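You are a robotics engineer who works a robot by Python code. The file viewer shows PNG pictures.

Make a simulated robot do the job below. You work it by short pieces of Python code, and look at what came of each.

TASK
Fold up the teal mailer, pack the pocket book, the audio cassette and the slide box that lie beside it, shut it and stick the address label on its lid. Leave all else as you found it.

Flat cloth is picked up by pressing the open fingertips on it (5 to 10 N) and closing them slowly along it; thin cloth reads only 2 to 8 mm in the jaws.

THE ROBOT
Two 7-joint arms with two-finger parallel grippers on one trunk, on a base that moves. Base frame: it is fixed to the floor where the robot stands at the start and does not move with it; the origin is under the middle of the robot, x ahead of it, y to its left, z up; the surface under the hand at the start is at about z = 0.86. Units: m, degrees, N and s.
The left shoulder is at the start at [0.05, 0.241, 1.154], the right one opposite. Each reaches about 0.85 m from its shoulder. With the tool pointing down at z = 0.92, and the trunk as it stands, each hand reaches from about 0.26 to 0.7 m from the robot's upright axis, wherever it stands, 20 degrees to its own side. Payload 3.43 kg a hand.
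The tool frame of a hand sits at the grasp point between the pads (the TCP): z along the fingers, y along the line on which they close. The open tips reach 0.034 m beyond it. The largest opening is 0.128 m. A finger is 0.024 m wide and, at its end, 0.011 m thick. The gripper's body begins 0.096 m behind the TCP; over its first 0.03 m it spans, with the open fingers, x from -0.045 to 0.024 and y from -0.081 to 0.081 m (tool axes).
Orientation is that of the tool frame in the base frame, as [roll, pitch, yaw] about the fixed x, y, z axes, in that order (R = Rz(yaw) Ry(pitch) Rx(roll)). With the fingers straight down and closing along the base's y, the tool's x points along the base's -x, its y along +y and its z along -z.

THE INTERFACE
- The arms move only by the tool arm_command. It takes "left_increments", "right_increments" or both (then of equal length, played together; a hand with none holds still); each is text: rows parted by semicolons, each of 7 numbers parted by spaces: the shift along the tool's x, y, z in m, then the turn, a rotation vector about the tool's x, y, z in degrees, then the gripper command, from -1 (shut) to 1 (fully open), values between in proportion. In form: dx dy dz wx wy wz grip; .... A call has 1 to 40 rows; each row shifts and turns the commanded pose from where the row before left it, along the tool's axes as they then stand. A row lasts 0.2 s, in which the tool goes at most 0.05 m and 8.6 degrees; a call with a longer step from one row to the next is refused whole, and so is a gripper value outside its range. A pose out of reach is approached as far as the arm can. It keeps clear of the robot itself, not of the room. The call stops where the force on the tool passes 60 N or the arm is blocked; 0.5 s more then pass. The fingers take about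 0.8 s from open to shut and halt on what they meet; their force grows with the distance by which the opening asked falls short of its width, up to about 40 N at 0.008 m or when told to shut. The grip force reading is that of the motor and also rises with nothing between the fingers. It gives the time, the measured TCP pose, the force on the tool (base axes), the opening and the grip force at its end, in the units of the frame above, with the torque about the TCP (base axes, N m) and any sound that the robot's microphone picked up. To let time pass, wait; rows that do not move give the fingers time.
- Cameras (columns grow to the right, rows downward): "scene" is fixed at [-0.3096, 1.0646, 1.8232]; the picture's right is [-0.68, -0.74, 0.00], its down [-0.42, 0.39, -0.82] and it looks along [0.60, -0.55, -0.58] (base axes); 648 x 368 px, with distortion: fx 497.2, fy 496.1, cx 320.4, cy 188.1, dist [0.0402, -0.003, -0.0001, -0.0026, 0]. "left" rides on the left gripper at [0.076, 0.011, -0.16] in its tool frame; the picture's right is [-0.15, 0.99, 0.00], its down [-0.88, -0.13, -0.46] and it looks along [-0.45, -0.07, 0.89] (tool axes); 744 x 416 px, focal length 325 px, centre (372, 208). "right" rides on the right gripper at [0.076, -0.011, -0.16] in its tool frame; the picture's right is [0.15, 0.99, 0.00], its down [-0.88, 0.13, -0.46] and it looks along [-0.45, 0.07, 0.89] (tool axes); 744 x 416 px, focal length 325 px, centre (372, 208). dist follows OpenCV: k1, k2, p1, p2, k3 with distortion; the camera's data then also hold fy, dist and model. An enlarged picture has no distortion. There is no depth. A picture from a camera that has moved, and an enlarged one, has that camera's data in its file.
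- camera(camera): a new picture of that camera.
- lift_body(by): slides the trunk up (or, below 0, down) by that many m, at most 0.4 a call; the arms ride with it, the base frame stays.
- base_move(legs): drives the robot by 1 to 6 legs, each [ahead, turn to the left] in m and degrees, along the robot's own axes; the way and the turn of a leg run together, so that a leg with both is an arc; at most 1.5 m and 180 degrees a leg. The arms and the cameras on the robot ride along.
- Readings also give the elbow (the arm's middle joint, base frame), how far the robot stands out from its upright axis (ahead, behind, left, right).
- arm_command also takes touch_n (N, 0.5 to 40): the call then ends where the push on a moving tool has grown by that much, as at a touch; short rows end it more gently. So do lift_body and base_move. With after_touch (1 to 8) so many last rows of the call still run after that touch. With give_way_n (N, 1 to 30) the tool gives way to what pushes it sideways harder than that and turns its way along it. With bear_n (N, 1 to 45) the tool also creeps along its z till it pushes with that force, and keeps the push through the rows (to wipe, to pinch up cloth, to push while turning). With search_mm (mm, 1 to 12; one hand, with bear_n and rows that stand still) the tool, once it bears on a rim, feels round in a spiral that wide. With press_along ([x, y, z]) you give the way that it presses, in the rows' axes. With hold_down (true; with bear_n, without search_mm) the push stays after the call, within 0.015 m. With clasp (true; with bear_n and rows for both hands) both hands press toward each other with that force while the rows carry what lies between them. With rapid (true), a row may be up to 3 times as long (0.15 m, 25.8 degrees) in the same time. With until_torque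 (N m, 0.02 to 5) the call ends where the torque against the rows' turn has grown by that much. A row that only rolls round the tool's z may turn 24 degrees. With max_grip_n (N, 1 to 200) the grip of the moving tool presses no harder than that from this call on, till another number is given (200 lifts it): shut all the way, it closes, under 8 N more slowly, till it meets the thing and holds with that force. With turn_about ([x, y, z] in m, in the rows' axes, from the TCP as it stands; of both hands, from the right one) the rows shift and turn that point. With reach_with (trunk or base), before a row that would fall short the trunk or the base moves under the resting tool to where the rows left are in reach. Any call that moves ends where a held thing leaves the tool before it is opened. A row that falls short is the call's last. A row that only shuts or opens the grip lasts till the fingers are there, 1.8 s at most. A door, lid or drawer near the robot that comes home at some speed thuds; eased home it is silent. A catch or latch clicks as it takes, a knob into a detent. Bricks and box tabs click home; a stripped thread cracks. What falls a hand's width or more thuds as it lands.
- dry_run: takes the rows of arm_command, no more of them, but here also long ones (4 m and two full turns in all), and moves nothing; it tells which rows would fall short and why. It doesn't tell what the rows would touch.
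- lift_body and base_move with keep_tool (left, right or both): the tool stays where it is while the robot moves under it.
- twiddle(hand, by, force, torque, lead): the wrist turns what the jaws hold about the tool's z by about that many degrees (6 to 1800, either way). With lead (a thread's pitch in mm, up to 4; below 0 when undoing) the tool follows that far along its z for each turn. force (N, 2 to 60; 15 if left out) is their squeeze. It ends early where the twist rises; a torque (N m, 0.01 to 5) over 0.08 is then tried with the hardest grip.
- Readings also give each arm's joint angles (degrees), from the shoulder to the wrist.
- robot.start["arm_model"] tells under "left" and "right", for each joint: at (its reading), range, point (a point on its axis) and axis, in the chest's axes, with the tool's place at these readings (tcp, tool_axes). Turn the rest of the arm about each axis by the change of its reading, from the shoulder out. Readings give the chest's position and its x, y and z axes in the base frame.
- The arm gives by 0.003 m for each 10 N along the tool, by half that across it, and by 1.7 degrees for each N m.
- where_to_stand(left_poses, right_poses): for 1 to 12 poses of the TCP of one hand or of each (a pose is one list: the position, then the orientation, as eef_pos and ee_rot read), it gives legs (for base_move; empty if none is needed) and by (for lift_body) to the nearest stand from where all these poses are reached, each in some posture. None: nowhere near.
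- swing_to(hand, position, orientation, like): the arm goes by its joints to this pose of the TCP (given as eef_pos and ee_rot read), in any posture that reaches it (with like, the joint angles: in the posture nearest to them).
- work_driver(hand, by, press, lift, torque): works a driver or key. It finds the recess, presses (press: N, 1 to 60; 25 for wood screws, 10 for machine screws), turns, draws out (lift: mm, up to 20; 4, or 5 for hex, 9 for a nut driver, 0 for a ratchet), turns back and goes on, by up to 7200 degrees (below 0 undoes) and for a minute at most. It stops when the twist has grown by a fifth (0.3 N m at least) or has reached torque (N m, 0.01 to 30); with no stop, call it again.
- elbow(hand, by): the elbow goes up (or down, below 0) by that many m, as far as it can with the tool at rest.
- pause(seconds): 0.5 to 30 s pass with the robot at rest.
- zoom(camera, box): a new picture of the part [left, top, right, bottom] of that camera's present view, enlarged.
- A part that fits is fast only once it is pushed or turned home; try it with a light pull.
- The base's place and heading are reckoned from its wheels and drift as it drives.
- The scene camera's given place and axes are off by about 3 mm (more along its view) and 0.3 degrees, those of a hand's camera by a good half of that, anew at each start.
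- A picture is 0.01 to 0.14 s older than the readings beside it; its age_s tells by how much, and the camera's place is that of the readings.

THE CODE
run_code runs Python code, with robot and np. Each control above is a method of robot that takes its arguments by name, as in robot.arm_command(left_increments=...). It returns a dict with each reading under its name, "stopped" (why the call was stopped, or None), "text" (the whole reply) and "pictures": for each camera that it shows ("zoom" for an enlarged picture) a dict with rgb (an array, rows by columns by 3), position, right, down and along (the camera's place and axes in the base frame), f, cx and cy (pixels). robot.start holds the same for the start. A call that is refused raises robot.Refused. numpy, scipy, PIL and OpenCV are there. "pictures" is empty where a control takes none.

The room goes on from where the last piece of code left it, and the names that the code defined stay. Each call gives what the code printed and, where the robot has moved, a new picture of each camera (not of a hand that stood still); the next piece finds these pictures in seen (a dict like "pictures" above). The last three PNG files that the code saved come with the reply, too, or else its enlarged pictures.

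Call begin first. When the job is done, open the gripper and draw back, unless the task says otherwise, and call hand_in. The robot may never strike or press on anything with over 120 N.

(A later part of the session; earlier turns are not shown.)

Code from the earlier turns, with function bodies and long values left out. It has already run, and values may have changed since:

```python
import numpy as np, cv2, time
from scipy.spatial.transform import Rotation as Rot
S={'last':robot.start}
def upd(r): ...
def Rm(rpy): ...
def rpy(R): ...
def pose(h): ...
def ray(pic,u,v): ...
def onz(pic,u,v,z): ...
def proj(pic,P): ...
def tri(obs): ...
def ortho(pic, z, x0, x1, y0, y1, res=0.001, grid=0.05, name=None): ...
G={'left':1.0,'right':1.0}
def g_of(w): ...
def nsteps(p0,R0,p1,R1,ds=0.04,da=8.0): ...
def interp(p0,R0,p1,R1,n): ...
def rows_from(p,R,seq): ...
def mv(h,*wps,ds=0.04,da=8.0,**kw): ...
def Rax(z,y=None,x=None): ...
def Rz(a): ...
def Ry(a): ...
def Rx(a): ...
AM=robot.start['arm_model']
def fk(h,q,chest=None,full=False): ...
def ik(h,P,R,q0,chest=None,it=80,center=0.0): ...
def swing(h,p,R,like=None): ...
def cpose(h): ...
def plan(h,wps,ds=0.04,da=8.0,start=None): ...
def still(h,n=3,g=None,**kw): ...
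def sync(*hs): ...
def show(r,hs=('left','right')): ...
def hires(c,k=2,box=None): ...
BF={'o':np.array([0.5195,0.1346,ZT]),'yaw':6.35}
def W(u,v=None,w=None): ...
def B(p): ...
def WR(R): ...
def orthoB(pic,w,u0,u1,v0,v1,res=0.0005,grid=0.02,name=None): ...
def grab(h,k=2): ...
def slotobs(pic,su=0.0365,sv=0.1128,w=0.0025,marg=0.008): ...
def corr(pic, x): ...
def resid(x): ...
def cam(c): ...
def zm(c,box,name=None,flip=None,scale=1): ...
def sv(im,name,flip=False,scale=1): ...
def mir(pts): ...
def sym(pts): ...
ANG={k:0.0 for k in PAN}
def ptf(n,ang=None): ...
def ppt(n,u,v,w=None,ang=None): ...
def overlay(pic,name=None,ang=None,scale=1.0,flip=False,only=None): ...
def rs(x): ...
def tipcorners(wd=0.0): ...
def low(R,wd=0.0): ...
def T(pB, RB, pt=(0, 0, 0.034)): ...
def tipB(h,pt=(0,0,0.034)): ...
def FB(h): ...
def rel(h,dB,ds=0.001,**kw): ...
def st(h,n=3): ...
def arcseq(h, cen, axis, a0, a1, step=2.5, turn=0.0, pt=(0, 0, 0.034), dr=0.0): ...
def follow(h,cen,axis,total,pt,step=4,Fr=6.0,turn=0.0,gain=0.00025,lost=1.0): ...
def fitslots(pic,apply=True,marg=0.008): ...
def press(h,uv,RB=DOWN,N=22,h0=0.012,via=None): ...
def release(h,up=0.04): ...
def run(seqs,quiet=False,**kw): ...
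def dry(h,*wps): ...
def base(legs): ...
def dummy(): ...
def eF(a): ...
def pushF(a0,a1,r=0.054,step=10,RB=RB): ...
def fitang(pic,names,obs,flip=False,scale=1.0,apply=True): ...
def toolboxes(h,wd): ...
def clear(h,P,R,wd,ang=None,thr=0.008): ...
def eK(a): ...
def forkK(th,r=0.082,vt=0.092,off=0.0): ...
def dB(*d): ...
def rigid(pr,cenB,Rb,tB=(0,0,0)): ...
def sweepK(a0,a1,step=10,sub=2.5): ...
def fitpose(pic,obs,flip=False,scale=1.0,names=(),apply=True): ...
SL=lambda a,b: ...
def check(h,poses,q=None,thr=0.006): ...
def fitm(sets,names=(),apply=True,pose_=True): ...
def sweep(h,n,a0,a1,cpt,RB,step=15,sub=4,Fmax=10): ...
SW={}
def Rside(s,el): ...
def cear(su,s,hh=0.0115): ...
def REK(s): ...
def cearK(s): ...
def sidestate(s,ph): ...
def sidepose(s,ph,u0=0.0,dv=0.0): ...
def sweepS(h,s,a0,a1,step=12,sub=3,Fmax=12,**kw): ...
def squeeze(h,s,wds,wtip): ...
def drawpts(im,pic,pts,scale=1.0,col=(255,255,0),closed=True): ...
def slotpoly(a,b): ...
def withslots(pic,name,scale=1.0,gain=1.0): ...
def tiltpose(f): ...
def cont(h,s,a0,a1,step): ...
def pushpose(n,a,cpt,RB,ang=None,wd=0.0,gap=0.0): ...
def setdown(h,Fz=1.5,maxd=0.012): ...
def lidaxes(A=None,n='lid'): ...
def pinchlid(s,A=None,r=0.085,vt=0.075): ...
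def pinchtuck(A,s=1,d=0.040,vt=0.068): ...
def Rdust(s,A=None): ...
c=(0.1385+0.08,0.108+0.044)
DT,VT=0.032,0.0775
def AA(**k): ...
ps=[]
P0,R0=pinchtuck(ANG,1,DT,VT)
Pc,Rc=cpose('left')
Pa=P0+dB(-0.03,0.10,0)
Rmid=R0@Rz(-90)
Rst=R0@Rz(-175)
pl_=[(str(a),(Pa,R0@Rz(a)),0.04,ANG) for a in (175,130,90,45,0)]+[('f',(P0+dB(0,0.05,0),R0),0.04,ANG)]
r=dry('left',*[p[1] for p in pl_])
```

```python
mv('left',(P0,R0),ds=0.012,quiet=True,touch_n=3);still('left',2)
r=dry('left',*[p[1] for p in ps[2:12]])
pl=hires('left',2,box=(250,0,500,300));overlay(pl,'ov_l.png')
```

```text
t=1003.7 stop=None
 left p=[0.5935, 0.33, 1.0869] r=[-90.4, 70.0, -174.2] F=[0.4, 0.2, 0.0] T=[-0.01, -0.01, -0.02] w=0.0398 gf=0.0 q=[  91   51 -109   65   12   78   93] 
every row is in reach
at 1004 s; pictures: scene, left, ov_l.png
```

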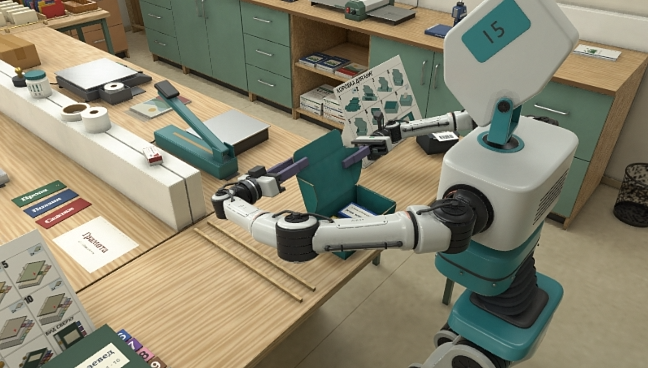

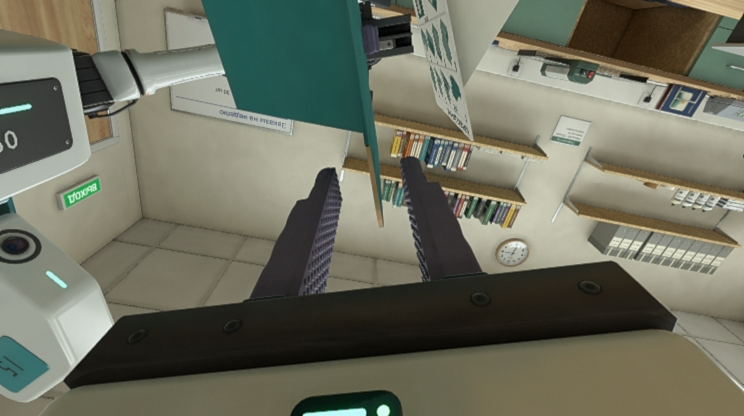

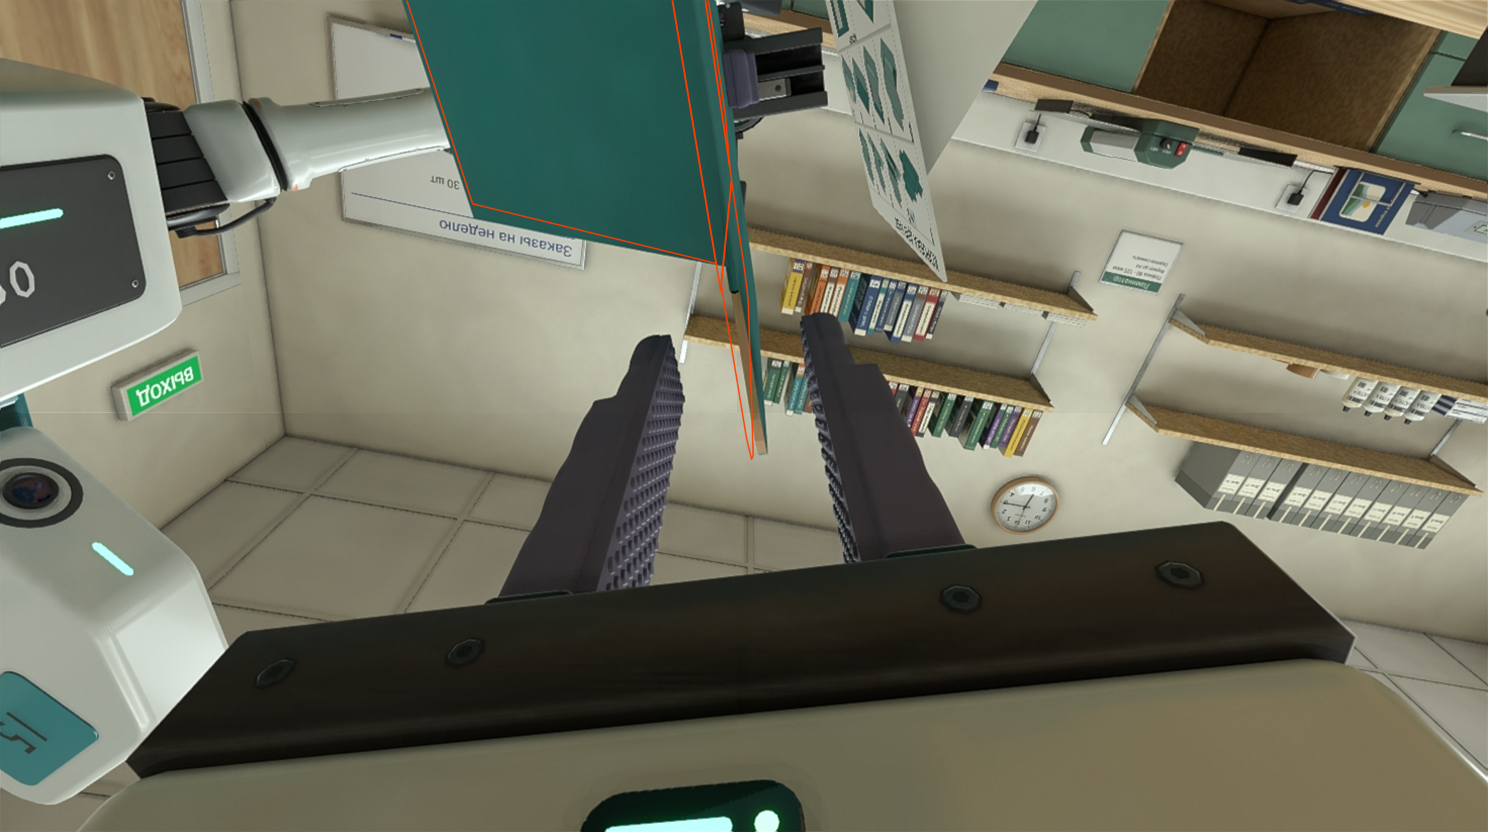

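```python
still('left',3,g_of(0.015));still('left',6,-1);st('left');st('right')
still('right',4,g_of(0.03));st('left');st('right')
Pr,Rr=pinchlid(-1)
mv('right',(Pr+dB(0,-0.125,0),Rr),ds=0.02,quiet=True);st('left');st('right')
RDr=Rdust(-1);cr=(c[0],-c[1])
psr=[]
(P,R),A=pushpose('dR',-8,cr,RDr(-8));psr.append(('pre',(P+dB(0,-0.045,0),R),0,ANG));psr.append(('-8',(P,R),0,ANG))
for a in (0,15,30,45,60,75,90,105,120,128):
    pr_,A=pushpose('dR',a,cr,RDr(a));psr.append((str(a),pr_,0,A))
check('right',psr)
dry('right',*[p[1] for p in psr])
for lab,(P,R),_,_ in psr[:6]:
    pB=B(P);RB=Rz(-BF['yaw'])@R
    pts=np.array([[x,y,z] for k,(lo,hi) in toolboxes('right',0).items() for x in (lo[0],hi[0]) for y in (lo[1],hi[1]) for z in (lo[2],hi[2])])@RB.T+pB
    m=pts[:,1]<-0.27;i=np.argmax(pts[m][:,0]-0.36*pts[m][:,2]);print(lab,pts[m][i].round(3))
overlay(cam('right'),'ov_r.png')
```

```text
t=1004.9 stop=None
 left p=[0.5932, 0.3302, 1.087] r=[-90.4, 70.0, -174.2] F=[1.1, 0.0, -0.6] T=[-0.01, -0.05, 0.0] w=0.0149 gf=0.0 q=[  91   51 -109   65   12   78   93] 
t=1006.7 stop=None
 left p=[0.5932, 0.3294, 1.0857] r=[-90.5, 70.0, -174.3] F=[0.8, 0.2, -0.7] T=[0.04, -0.06, 0.1] w=0.0018 gf=40.1 q=[  91   51 -109   65   12   77   93] 
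left tip [0.1325 0.0778 0.2256] F [ 1.3 -0.6  0.1] T [0.05, -0.07, 0.03] w 0.0018
right tip [ 0.1061 -0.0747  0.151 ] F [0.1 0.5 5.9] T [-0.24, 0.03, 0.09] w 0.0023
t=1010.4 stop=None
 right p=[0.59, 0.1076, 1.0111] r=[-90.6, -69.8, 6.8] F=[-0.5, 0.2, -0.6] T=[0.02, 0.02, -0.04] w=0.0307 gf=0.1 q=[ 68  41 -85  78  -5  54 -86] 
left tip [0.1326 0.0778 0.2255] F [0.2 0.9 0. ] T [-0.04, -0.06, 0.05] w 0.0018
right tip [ 0.1064 -0.0746  0.1509] F [-0.3 -0.3 -0.3] T [0.0, 0.01, 0.04] w 0.0307
left tip [0.1328 0.0778 0.2259] F [-0.3  0.4  0.2] T [-0.01, 0.02, 0.01] w 0.0018
right tip [ 0.1062 -0.2     0.1496] F [ 0.3 -0.4  0.8] T [-0.02, 0.0, 0.0] w 0.0307
pre [ 68.  46. -85.  61.  -4.  78. -87.]  {}
-8 [ 68.  43. -85.  65.  -4.  71. -87.]  {'tip-/dR': 5.1}
0 [ 68.  44. -85.  67.  -4.  70. -87.]  {'tip-/dR': -0.8}
15 [ 71.  47. -86.  72.  -6.  68. -84.]  {'tip-/dR': -0.3}
30 [ 73.  50. -88.  77.  -9.  65. -81.]  {'tip-/dR': -0.7}
45 [ 76.  52. -89.  82. -12.  62. -77.]  {'tip-/dR': 0.0}
60 [ 80.  52. -91.  86. -15.  59. -73.]  {'tip+/dR': 4.7, 'tip-/dR': 0.4}
75 [ 84.  54. -93.  92. -19.  53. -67.]  {'tip+/dR': 2.8, 'tip-/dR': -0.2}
90 [ 89.  54. -97.  97. -24.  47. -59.]  {'tip+/dR': 0.8, 'tip-/dR': -0.2}
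105 [ 91.  54. -99. 102. -26.  40. -54.]  {'tip+/dR': -0.2, 'tip-/dR': 0.3}
120 [  93.   54. -101.  105.  -29.   34.  -49.]  {'tip+/dR': -0.1, 'tip-/dR': 2.3}
128 [  94.   54. -102.  106.  -31.   31.  -47.]  {'tip+/dR': 0.3, 'tip-/dR': 3.5}
every row is in reach
pre [ 0.215 -0.389  0.133]
-8 [ 0.215 -0.344  0.133]
0 [ 0.21  -0.346  0.135]
15 [ 0.2   -0.347  0.15 ]
30 [ 0.19  -0.344  0.166]
45 [ 0.18  -0.336  0.182]
at 1015 s; pictures: scene, right, left, ov_r.png
```

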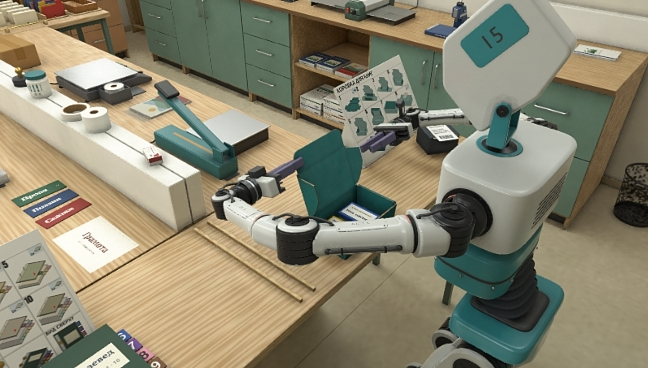

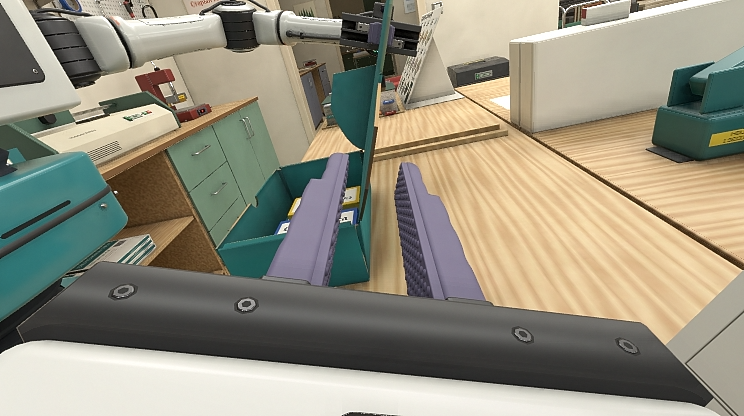

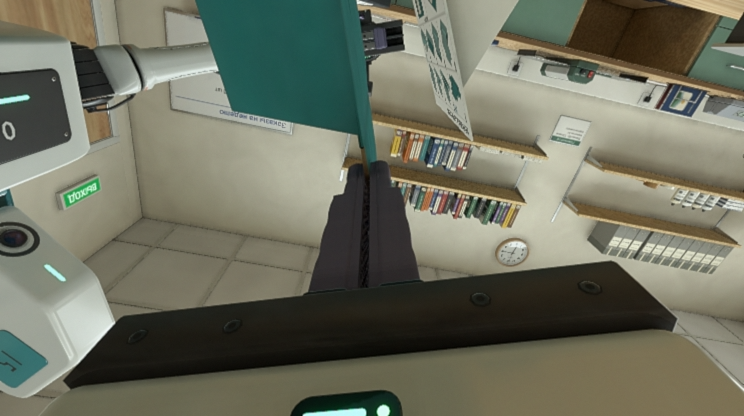

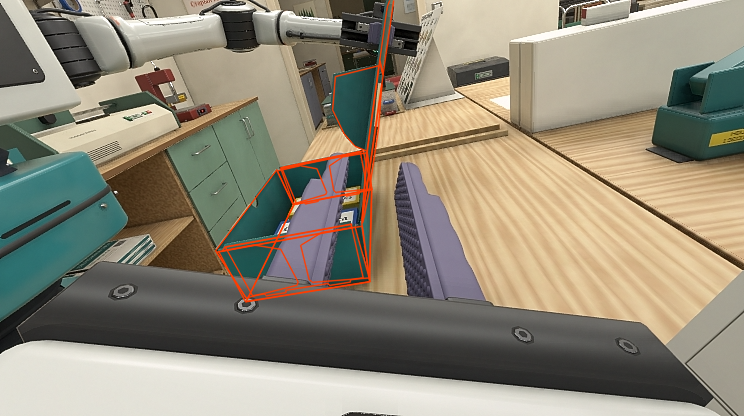

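```python
WD=0.06
def push1(n,a,cpt,RB,sgn=1,wd=WD,ang=None,gap=0.0):
    A=dict(ANG if ang is None else ang);A[n]=a
    Rp,t=ptf(n,A);nn=Rp[:,2];C=Rp@np.array([cpt[0],cpt[1],0.0])+t
    cs=np.array([[x,y,0] for x in (-0.012,0.012) for y in (-0.0055,0.0055)])
    sup=(cs@RB.T@nn).max()-0.001
    return T(C-nn*(sup+gap),RB,(0,sgn*(wd/2+0.0055),0.034)),A
def sweep1(h,n,a0,a1,cpt,RB,step=12,sub=4,Fmax=8,**kw):
    prev=a0;out=[]
    for a in np.linspace(a0,a1,int(np.ceil(abs(a1-a0)/step))+1)[1:]:
        seq=[]
        for x in np.linspace(prev,a,int(np.ceil(abs(a-prev)/sub))+1)[1:]:
            (P,R),A=push1(n,x,cpt,RB(x),**kw);seq.append((P,R,G[h]))
        rr=run({h:seq+[seq[-1]]*3},quiet=True);prev=a
        F=FB(h);nn=ptf(n,A)[0][:,2];out.append('%.0f:%.1f/%.1f'%(a,-F@nn,np.linalg.norm(F)))
        if rr['stopped'] or np.linalg.norm(F)>Fmax: print(n,' '.join(out),'HALT',F);SW['a']=a;return False
    print(n,' '.join(out));SW['a']=a1;return True
psr=[]
(P,R),A=push1('dR',-12,cr,RDr(-12));psr.append(('pre',(P+dB(0,-0.045,0),R),WD,ANG));psr.append(('-12',(P,R),WD,ANG))
for a in (0,15,30,45,60,75,90,105,120,128):
    pr_,A=push1('dR',a,cr,RDr(a));psr.append((str(a),pr_,WD,A))
check('right',psr)
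dry('right',*[p[1] for p in psr])
def farpt(P,R):
    pB=B(P);RB=Rz(-BF['yaw'])@R
    pts=np.array([[x,y,z] for k,(lo,hi) in toolboxes('right',0).items() for x in (lo[0],hi[0]) for y in (lo[1],hi[1]) for z in (lo[2],hi[2])])@RB.T+pB
    m=pts[:,1]<-0.27;i=np.argmax(pts[m][:,0]-0.36*pts[m][:,2]);return pts[m][i].round(3)
print('now',farpt(*cpose('right')))
for lab,(P,R),_,_ in psr[:4]: print(lab,farpt(P,R))
```

```text
pre [ 68.  53. -84.  74.  -3.  72. -86.]  {}
-12 [ 68.  50. -85.  78.  -4.  65. -86.]  {}
0 [ 68.  52. -85.  81.  -4.  64. -86.]  {'tip+/dR': -0.9}
15 [ 70.  55. -86.  85.  -6.  62. -83.]  {'tip+/dR': -0.3}
30 [ 73.  56. -87.  89.  -9.  60. -79.]  {'tip+/dR': 0.3}
45 [ 77.  58. -89.  93. -12.  57. -75.]  {'tip+/dR': 0.6}
60 [ 80.  58. -90.  96. -16.  55. -71.]  {'tip+/dR': 0.3}
75 [ 85.  59. -93. 102. -21.  49. -63.]  {'tip+/dR': -0.1}
90 [ 90.  58. -96. 106. -26.  43. -54.]  {'tip+/dR': -0.2}
105 [ 93.  58. -99. 110. -30.  36. -49.]  {'tip+/dR': -0.2}
120 [  96.   57. -102.  113.  -34.   30.  -42.]  {'tip+/dR': -0.0}
128 [  97.   56. -104.  114.  -35.   27.  -40.]  {'tip+/dR': 0.3}
every row is in reach
now [ 0.191 -0.399  0.147]
pre [ 0.179 -0.391  0.146]
-12 [ 0.179 -0.346  0.146]
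0 [ 0.171 -0.348  0.149]
15 [ 0.162 -0.347  0.164]
at 1015 s; pictures: scene
```

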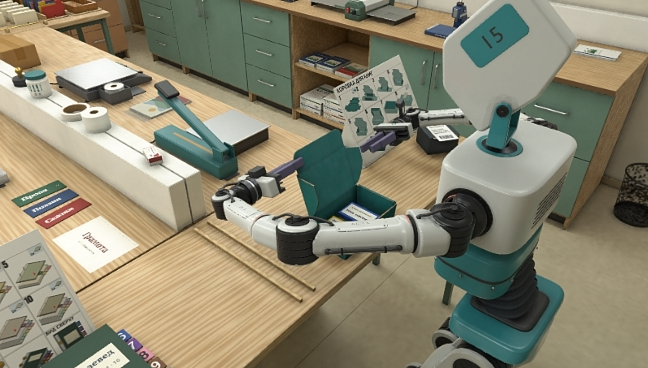

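```python
G['right']=g_of(WD)
mv('right',psr[0][1],quiet=True,ds=0.01);still('right',2)
mv('right',psr[1][1],quiet=True,ds=0.012)
ok=sweep1('right','dR',-12,60,cr,RDr)
st('left');st('right')
A=AA(dR=SW['a'])
overlay(hires('right',2,box=(150,0,500,350)),'ov_r.png',A)
overlay(hires('scene',2,box=(200,100,450,300)),'ov_s.png',A)
```

```text
t=1016.4 stop=None
 right p=[0.5846, -0.0167, 1.0107] r=[-86.8, -69.7, 6.0] F=[-0.9, 0.5, -0.7] T=[0.0, -0.01, -0.06] w=0.0604 gf=0.0 q=[ 70  54 -85  75  -3  72 -86] 
dR 0:-0.0/0.9 12:1.7/1.7 24:1.5/2.0 36:1.5/2.2 48:3.5/3.5 60:2.9/2.9
left tip [0.1317 0.0778 0.2255] F [-1.2  1.2 -0.5] T [0.04, 0.01, -0.36] w 0.0019
right tip [ 0.0397 -0.1355  0.1682] F [ 2.  -1.3  1.2] T [0.02, -0.03, -0.13] w 0.0604
at 1027 s; pictures: scene, right, ov_r.png, ov_s.png
```

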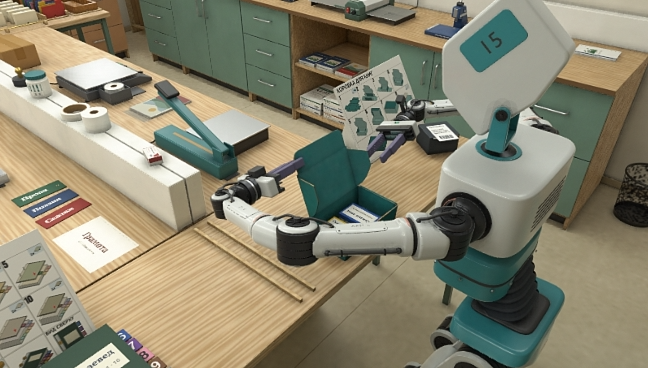

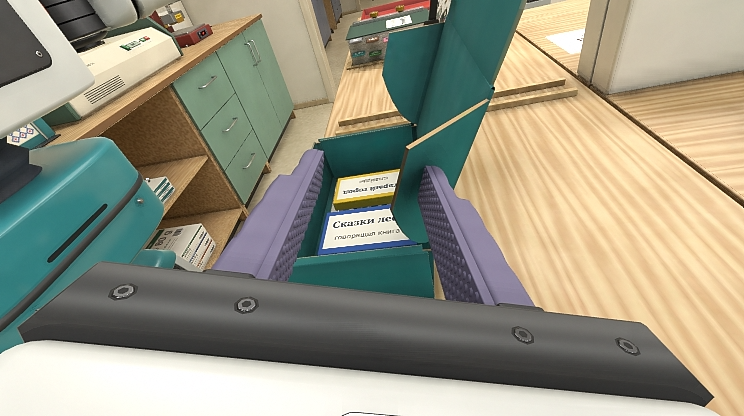

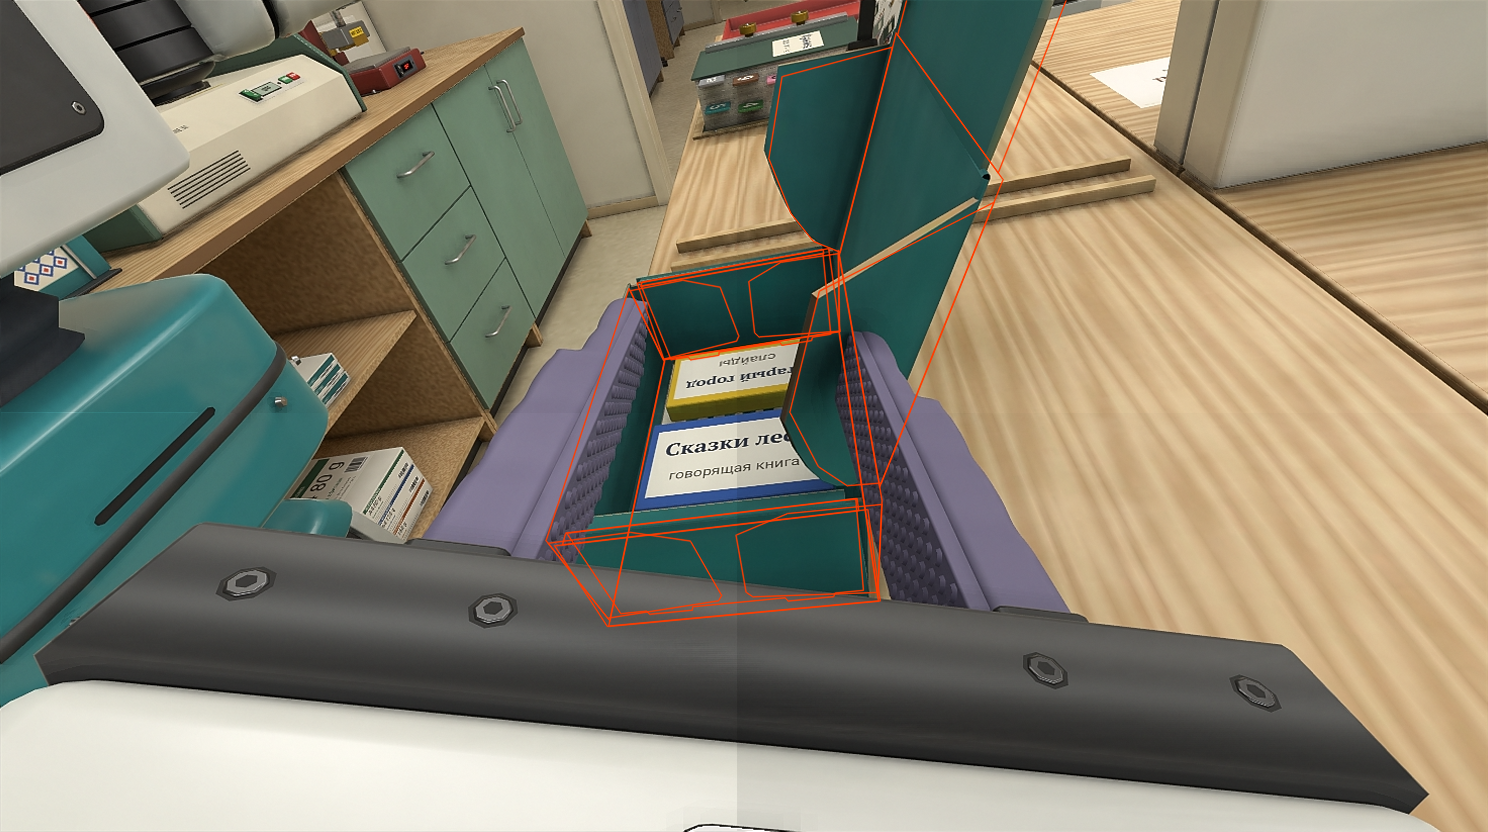

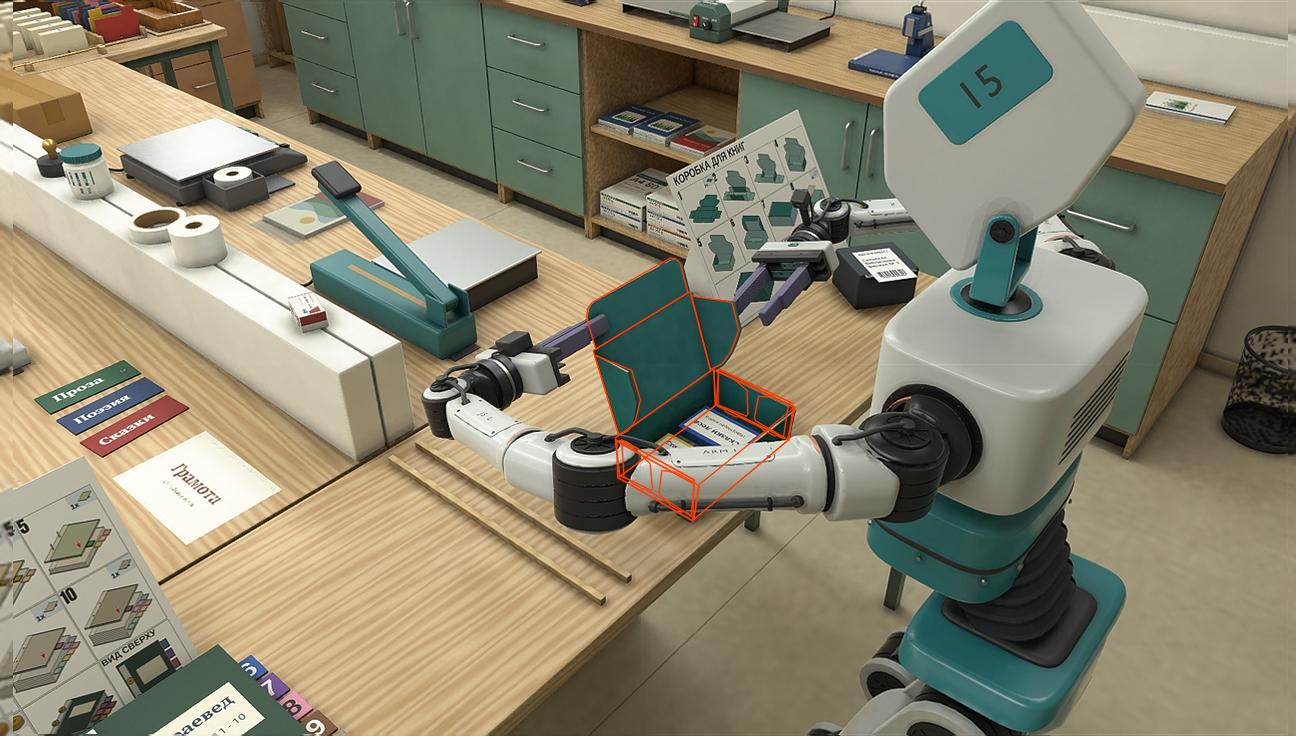

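```python
ok=sweep1('right','dR',60,128,cr,RDr)
st('left');st('right')
A=AA(dR=SW['a'])
overlay(hires('right',2,box=(150,0,500,350)),'ov_r.png',A)
overlay(hires('scene',2,box=(200,100,450,300)),'ov_s.png',A)
```

```text
dR 71:2.2/2.2 83:0.9/1.5 94:1.4/1.7 105:2.3/2.5 117:3.1/3.9 128:3.6/4.4
left tip [0.1329 0.0792 0.2271] F [0.6 3.1 1. ] T [0.04, 0.05, -0.22] w 0.0016
right tip [ 0.0379 -0.0761  0.1698] F [-0.2 -3.2 -0.7] T [-0.03, 0.02, -0.16] w 0.0604
at 1036 s; pictures: scene, right, ov_r.png, ov_s.png
```

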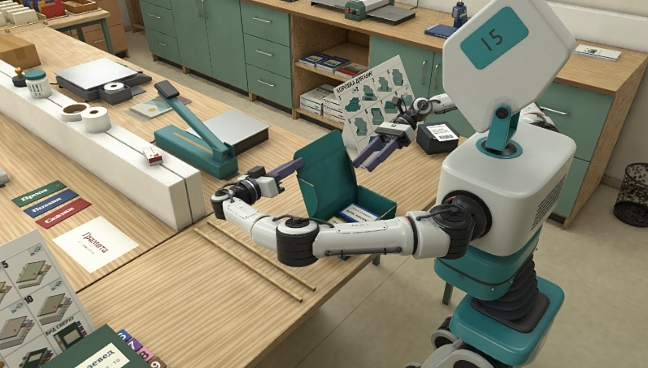

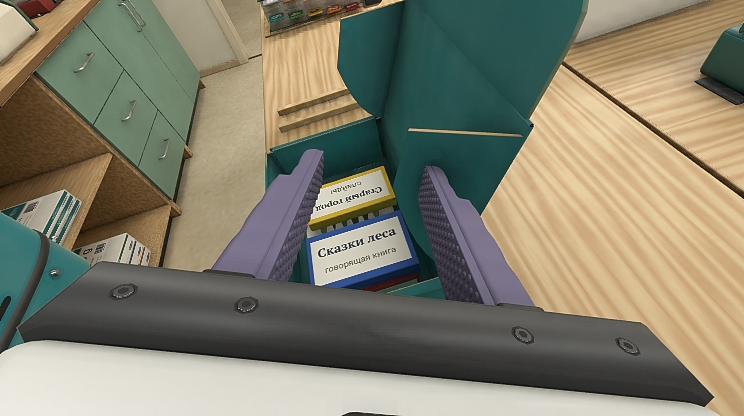

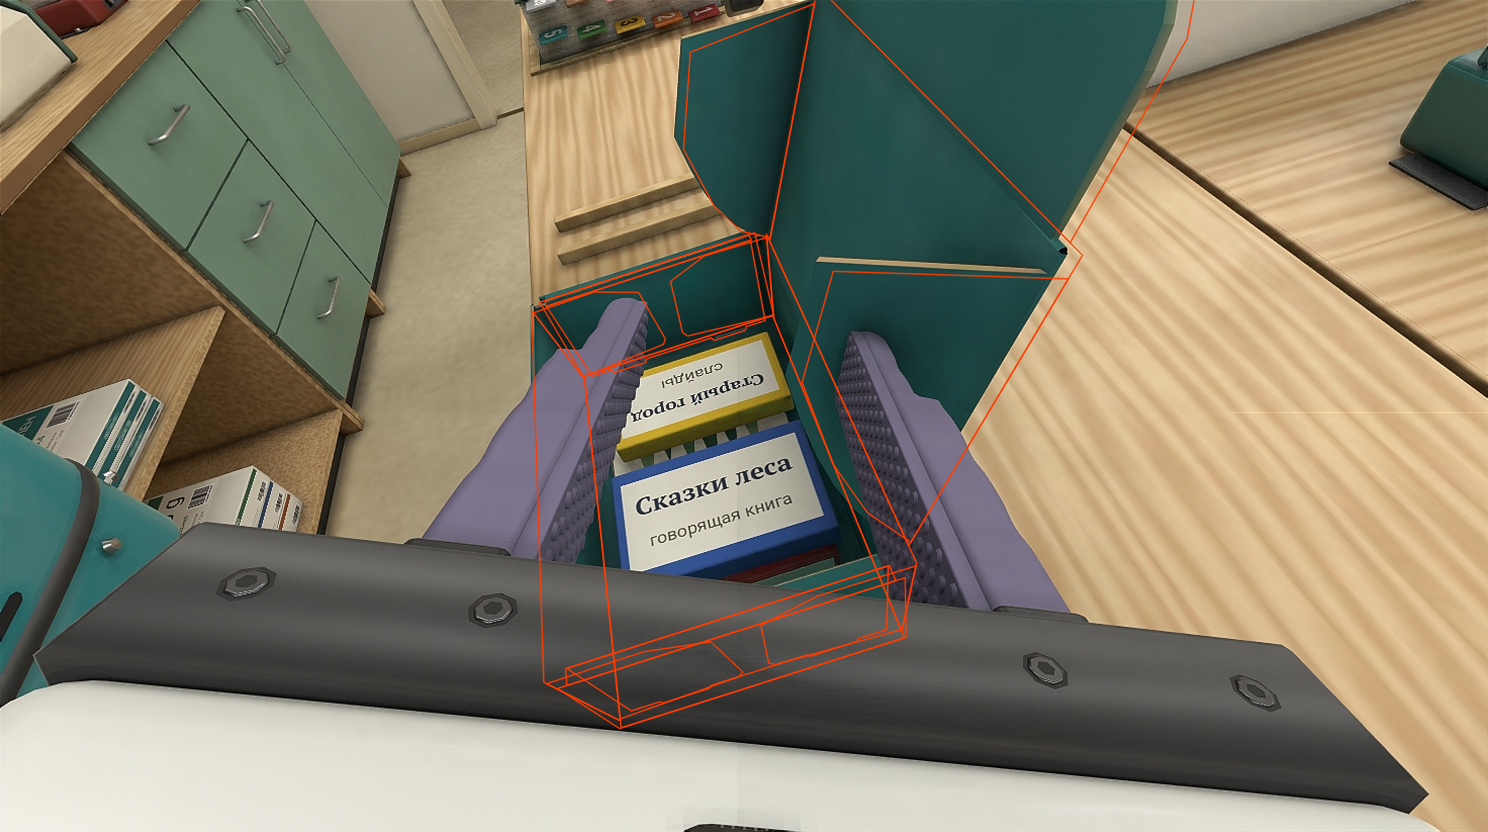

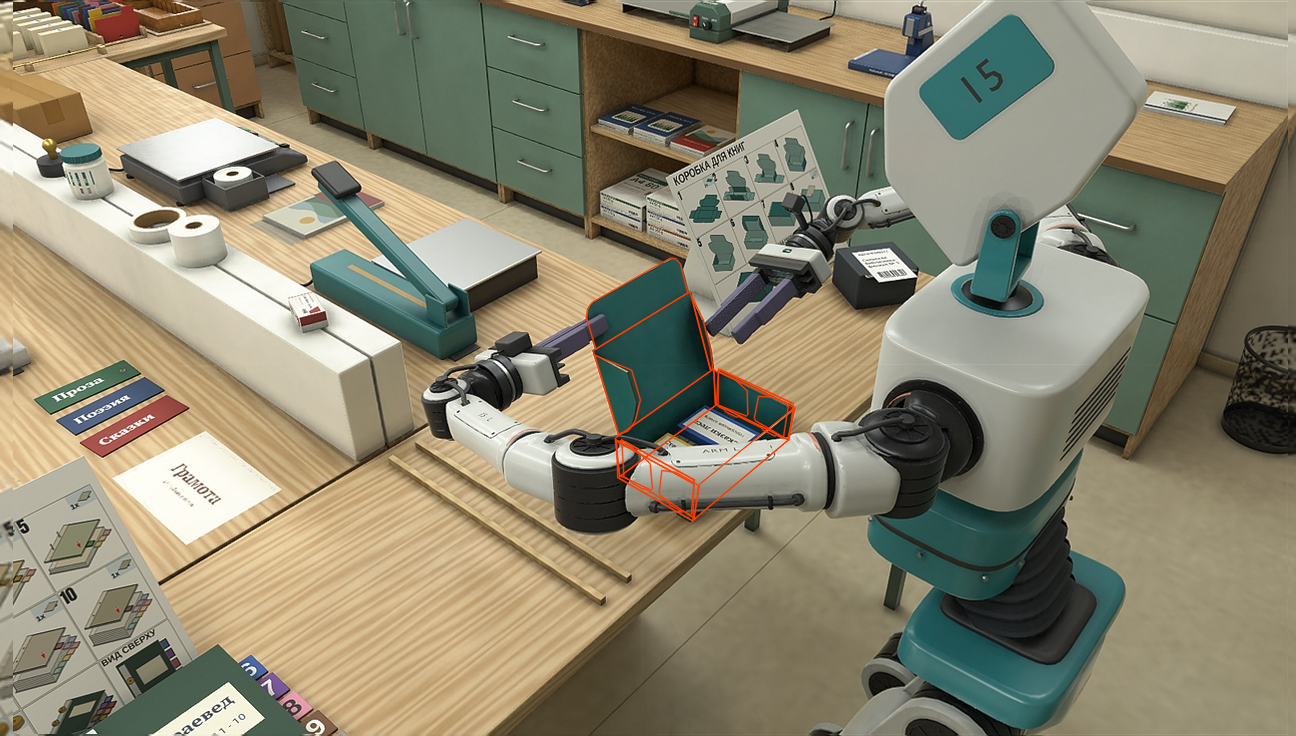

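```python
still('right',8)
ok=sweep1('right','dR',128,80,cr,RDr,step=16)
# viewing pose: fingers along +v, slightly down, camera on top
Rv=Rax([0,np.cos(np.radians(-8)),np.sin(np.radians(8))],x=[0,0,1])
Pv=T([-0.03,-0.20,0.075],Rv)
check('right',[('view',Pv,WD,ANG)])
P,R=cpose('right');mv('right',(P+dB(0,-0.06,0),R),quiet=True)
dry('right',Pv)
mv('right',Pv,quiet=True);still('right',2)
st('left');st('right')
A=AA(dR=96)
pr=hires('right',2);overlay(pr,'ov_r.png',A)
ps_=hires('scene',2,box=(200,100,450,300));overlay(ps_,'ov_s.png',A)
```

```text
t=1037.8 stop=None
 right p=[0.5172, 0.1019, 1.0436] r=[-140.9, -58.7, 44.1] F=[0.5, -3.2, 0.1] T=[-0.09, 0.02, -0.18] w=0.0604 gf=0.6 q=[  96   56 -102  114  -38   28  -37] 
dR 112:0.5/1.1 96:-0.9/0.9 80:0.3/0.5
view [  40.   65.  -74.   94.   -0.   66. -125.]  {'body/table': 2.7, 'wrist/table': -16.9}
every row is in reach
t=1045.0 stop=None
 right p=[0.4679, -0.0325, 0.9305] r=[-0.1, -81.9, -84.2] F=[0.5, 0.7, 0.2] T=[-0.02, -0.01, 0.01] w=0.0603 gf=0.0 q=[  48   65  -85   93    5   67 -129] 
left tip [0.1338 0.0773 0.2265] F [0.2 0.5 0.6] T [0.07, 0.04, -0.12] w 0.0016
right tip [-0.029  -0.2017  0.0753] F [-0.2 -0.4  0.3] T [-0.03, -0.02, 0.01] w 0.0603
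at 1046 s; pictures: scene, right, ov_r.png, ov_s.png
```

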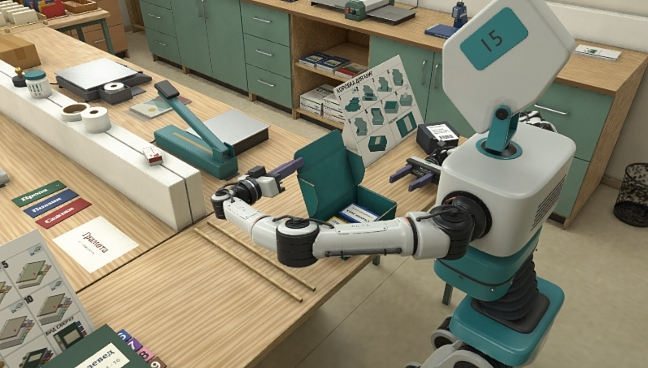

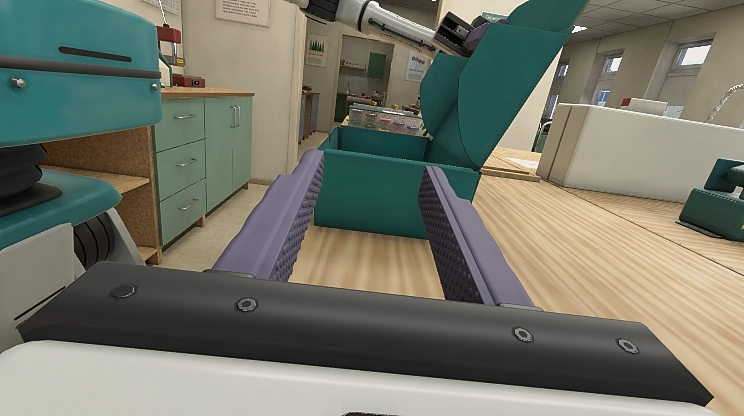

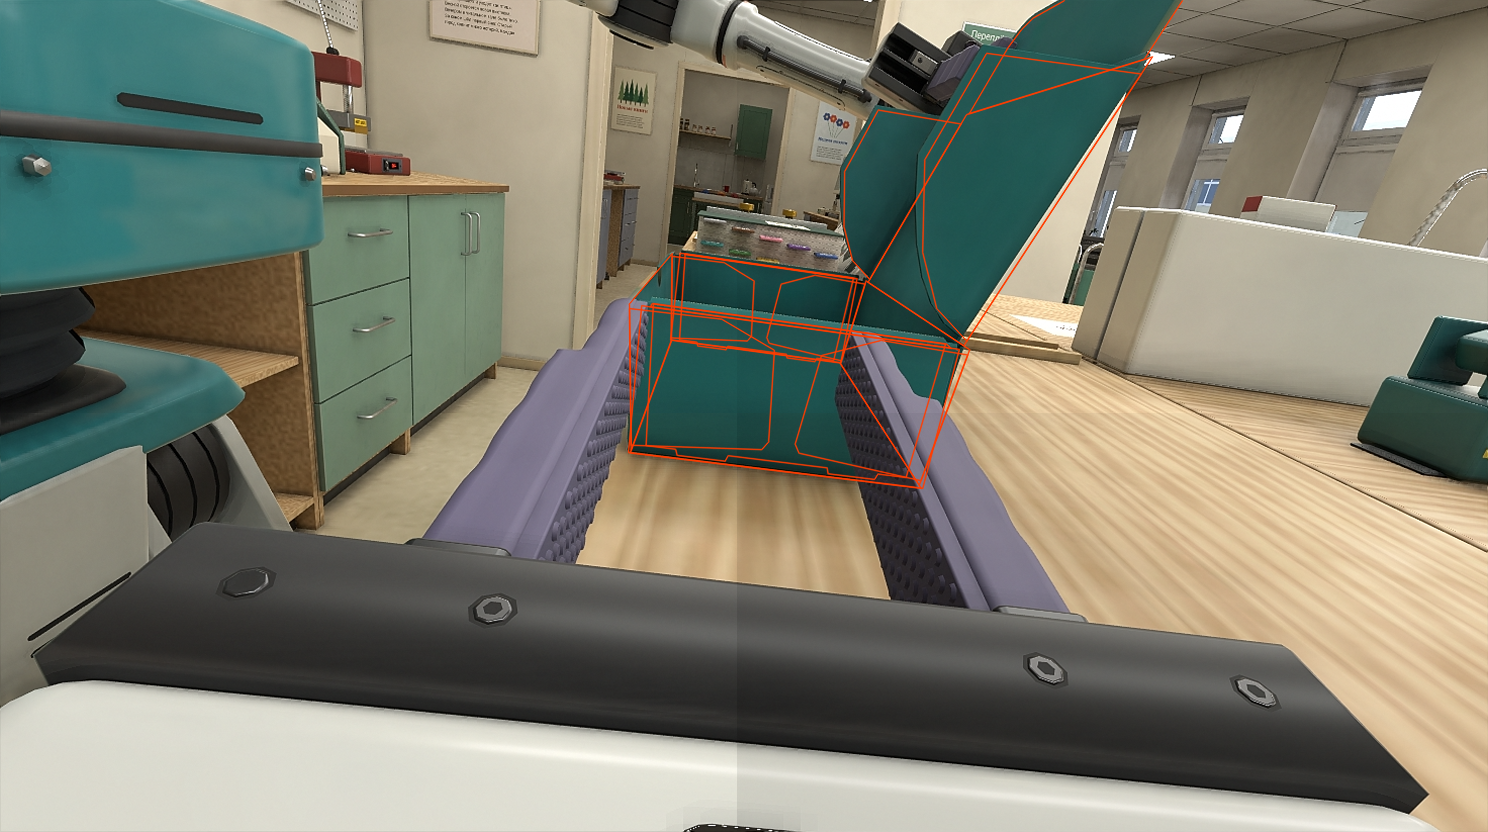

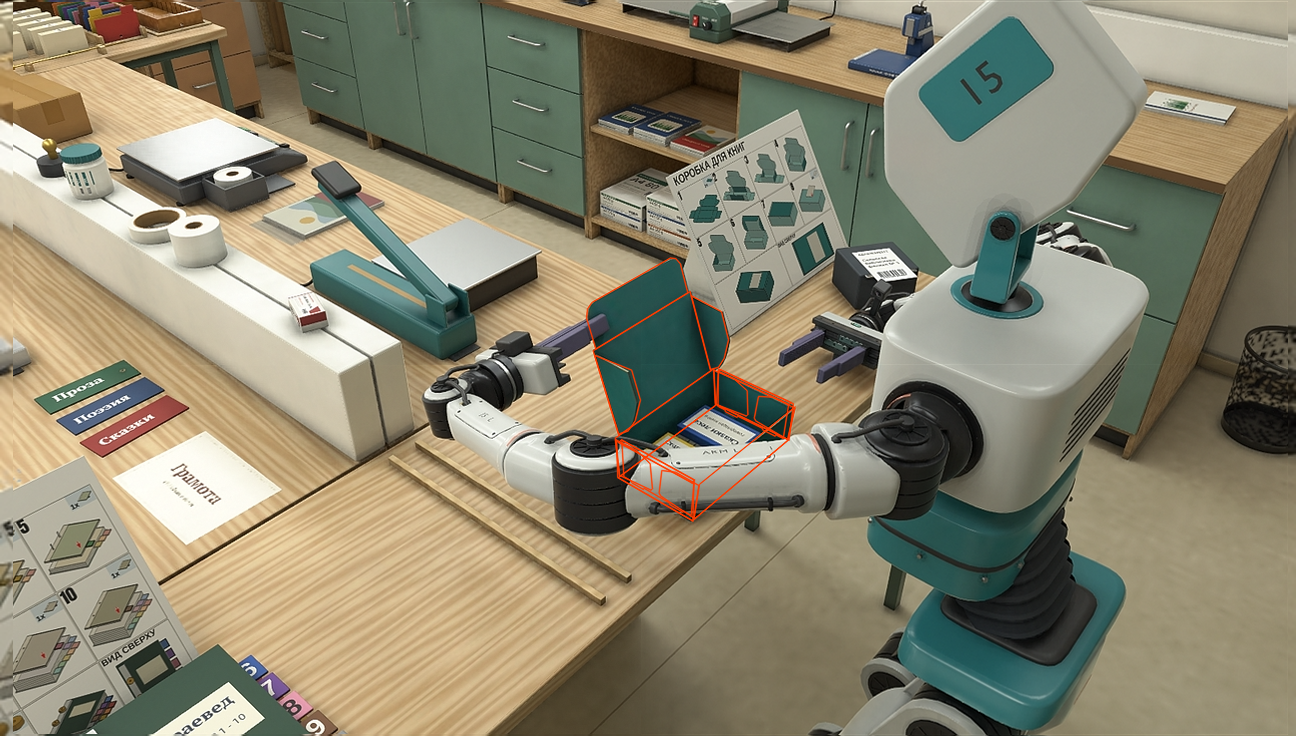

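```python
ANG['dR']=96
el=np.radians(12)
Rv=Rax([0,np.cos(el),-np.sin(el)],x=[0,0,1])
Pv=T([-0.06,-0.19,0.075],Rv)
P,R=cpose('right')
check('right',[('up',(P+[0,0,0.05],R),0.128,ANG),('view',Pv,0.128,ANG)])
mv('right',(P+[0,0,0.05],R),(Pv[0],Pv[1],1),quiet=True);still('right',3)
st('right');print(S['last']['right_elbow'])
pr=hires('right',2);overlay(pr,'ov_r.png');sv(pr['rgb'],'r.png')
```

```text
up [  52.   70.  -84.  100.    5.   64. -124.]  {}
view [  60.   76.  -89.  113.  -14.   49. -110.]  {}
t=1048.6 stop=None
 right p=[0.4377, -0.0249, 0.9422] r=[-178.7, -78.1, 94.6] F=[-0.5, -0.5, 0.5] T=[-0.01, -0.01, 0.01] w=0.1277 gf=0.1 q=[  58   76  -86  112  -15   50 -109] 
right tip [-0.0586 -0.1914  0.0752] F [ 0.5 -0.1  0. ] T [-0.01, -0.02, -0.02] w 0.1277
[0.2499, -0.435, 1.1085]
at 1049 s; pictures: scene, right, ov_r.png, r.png
```

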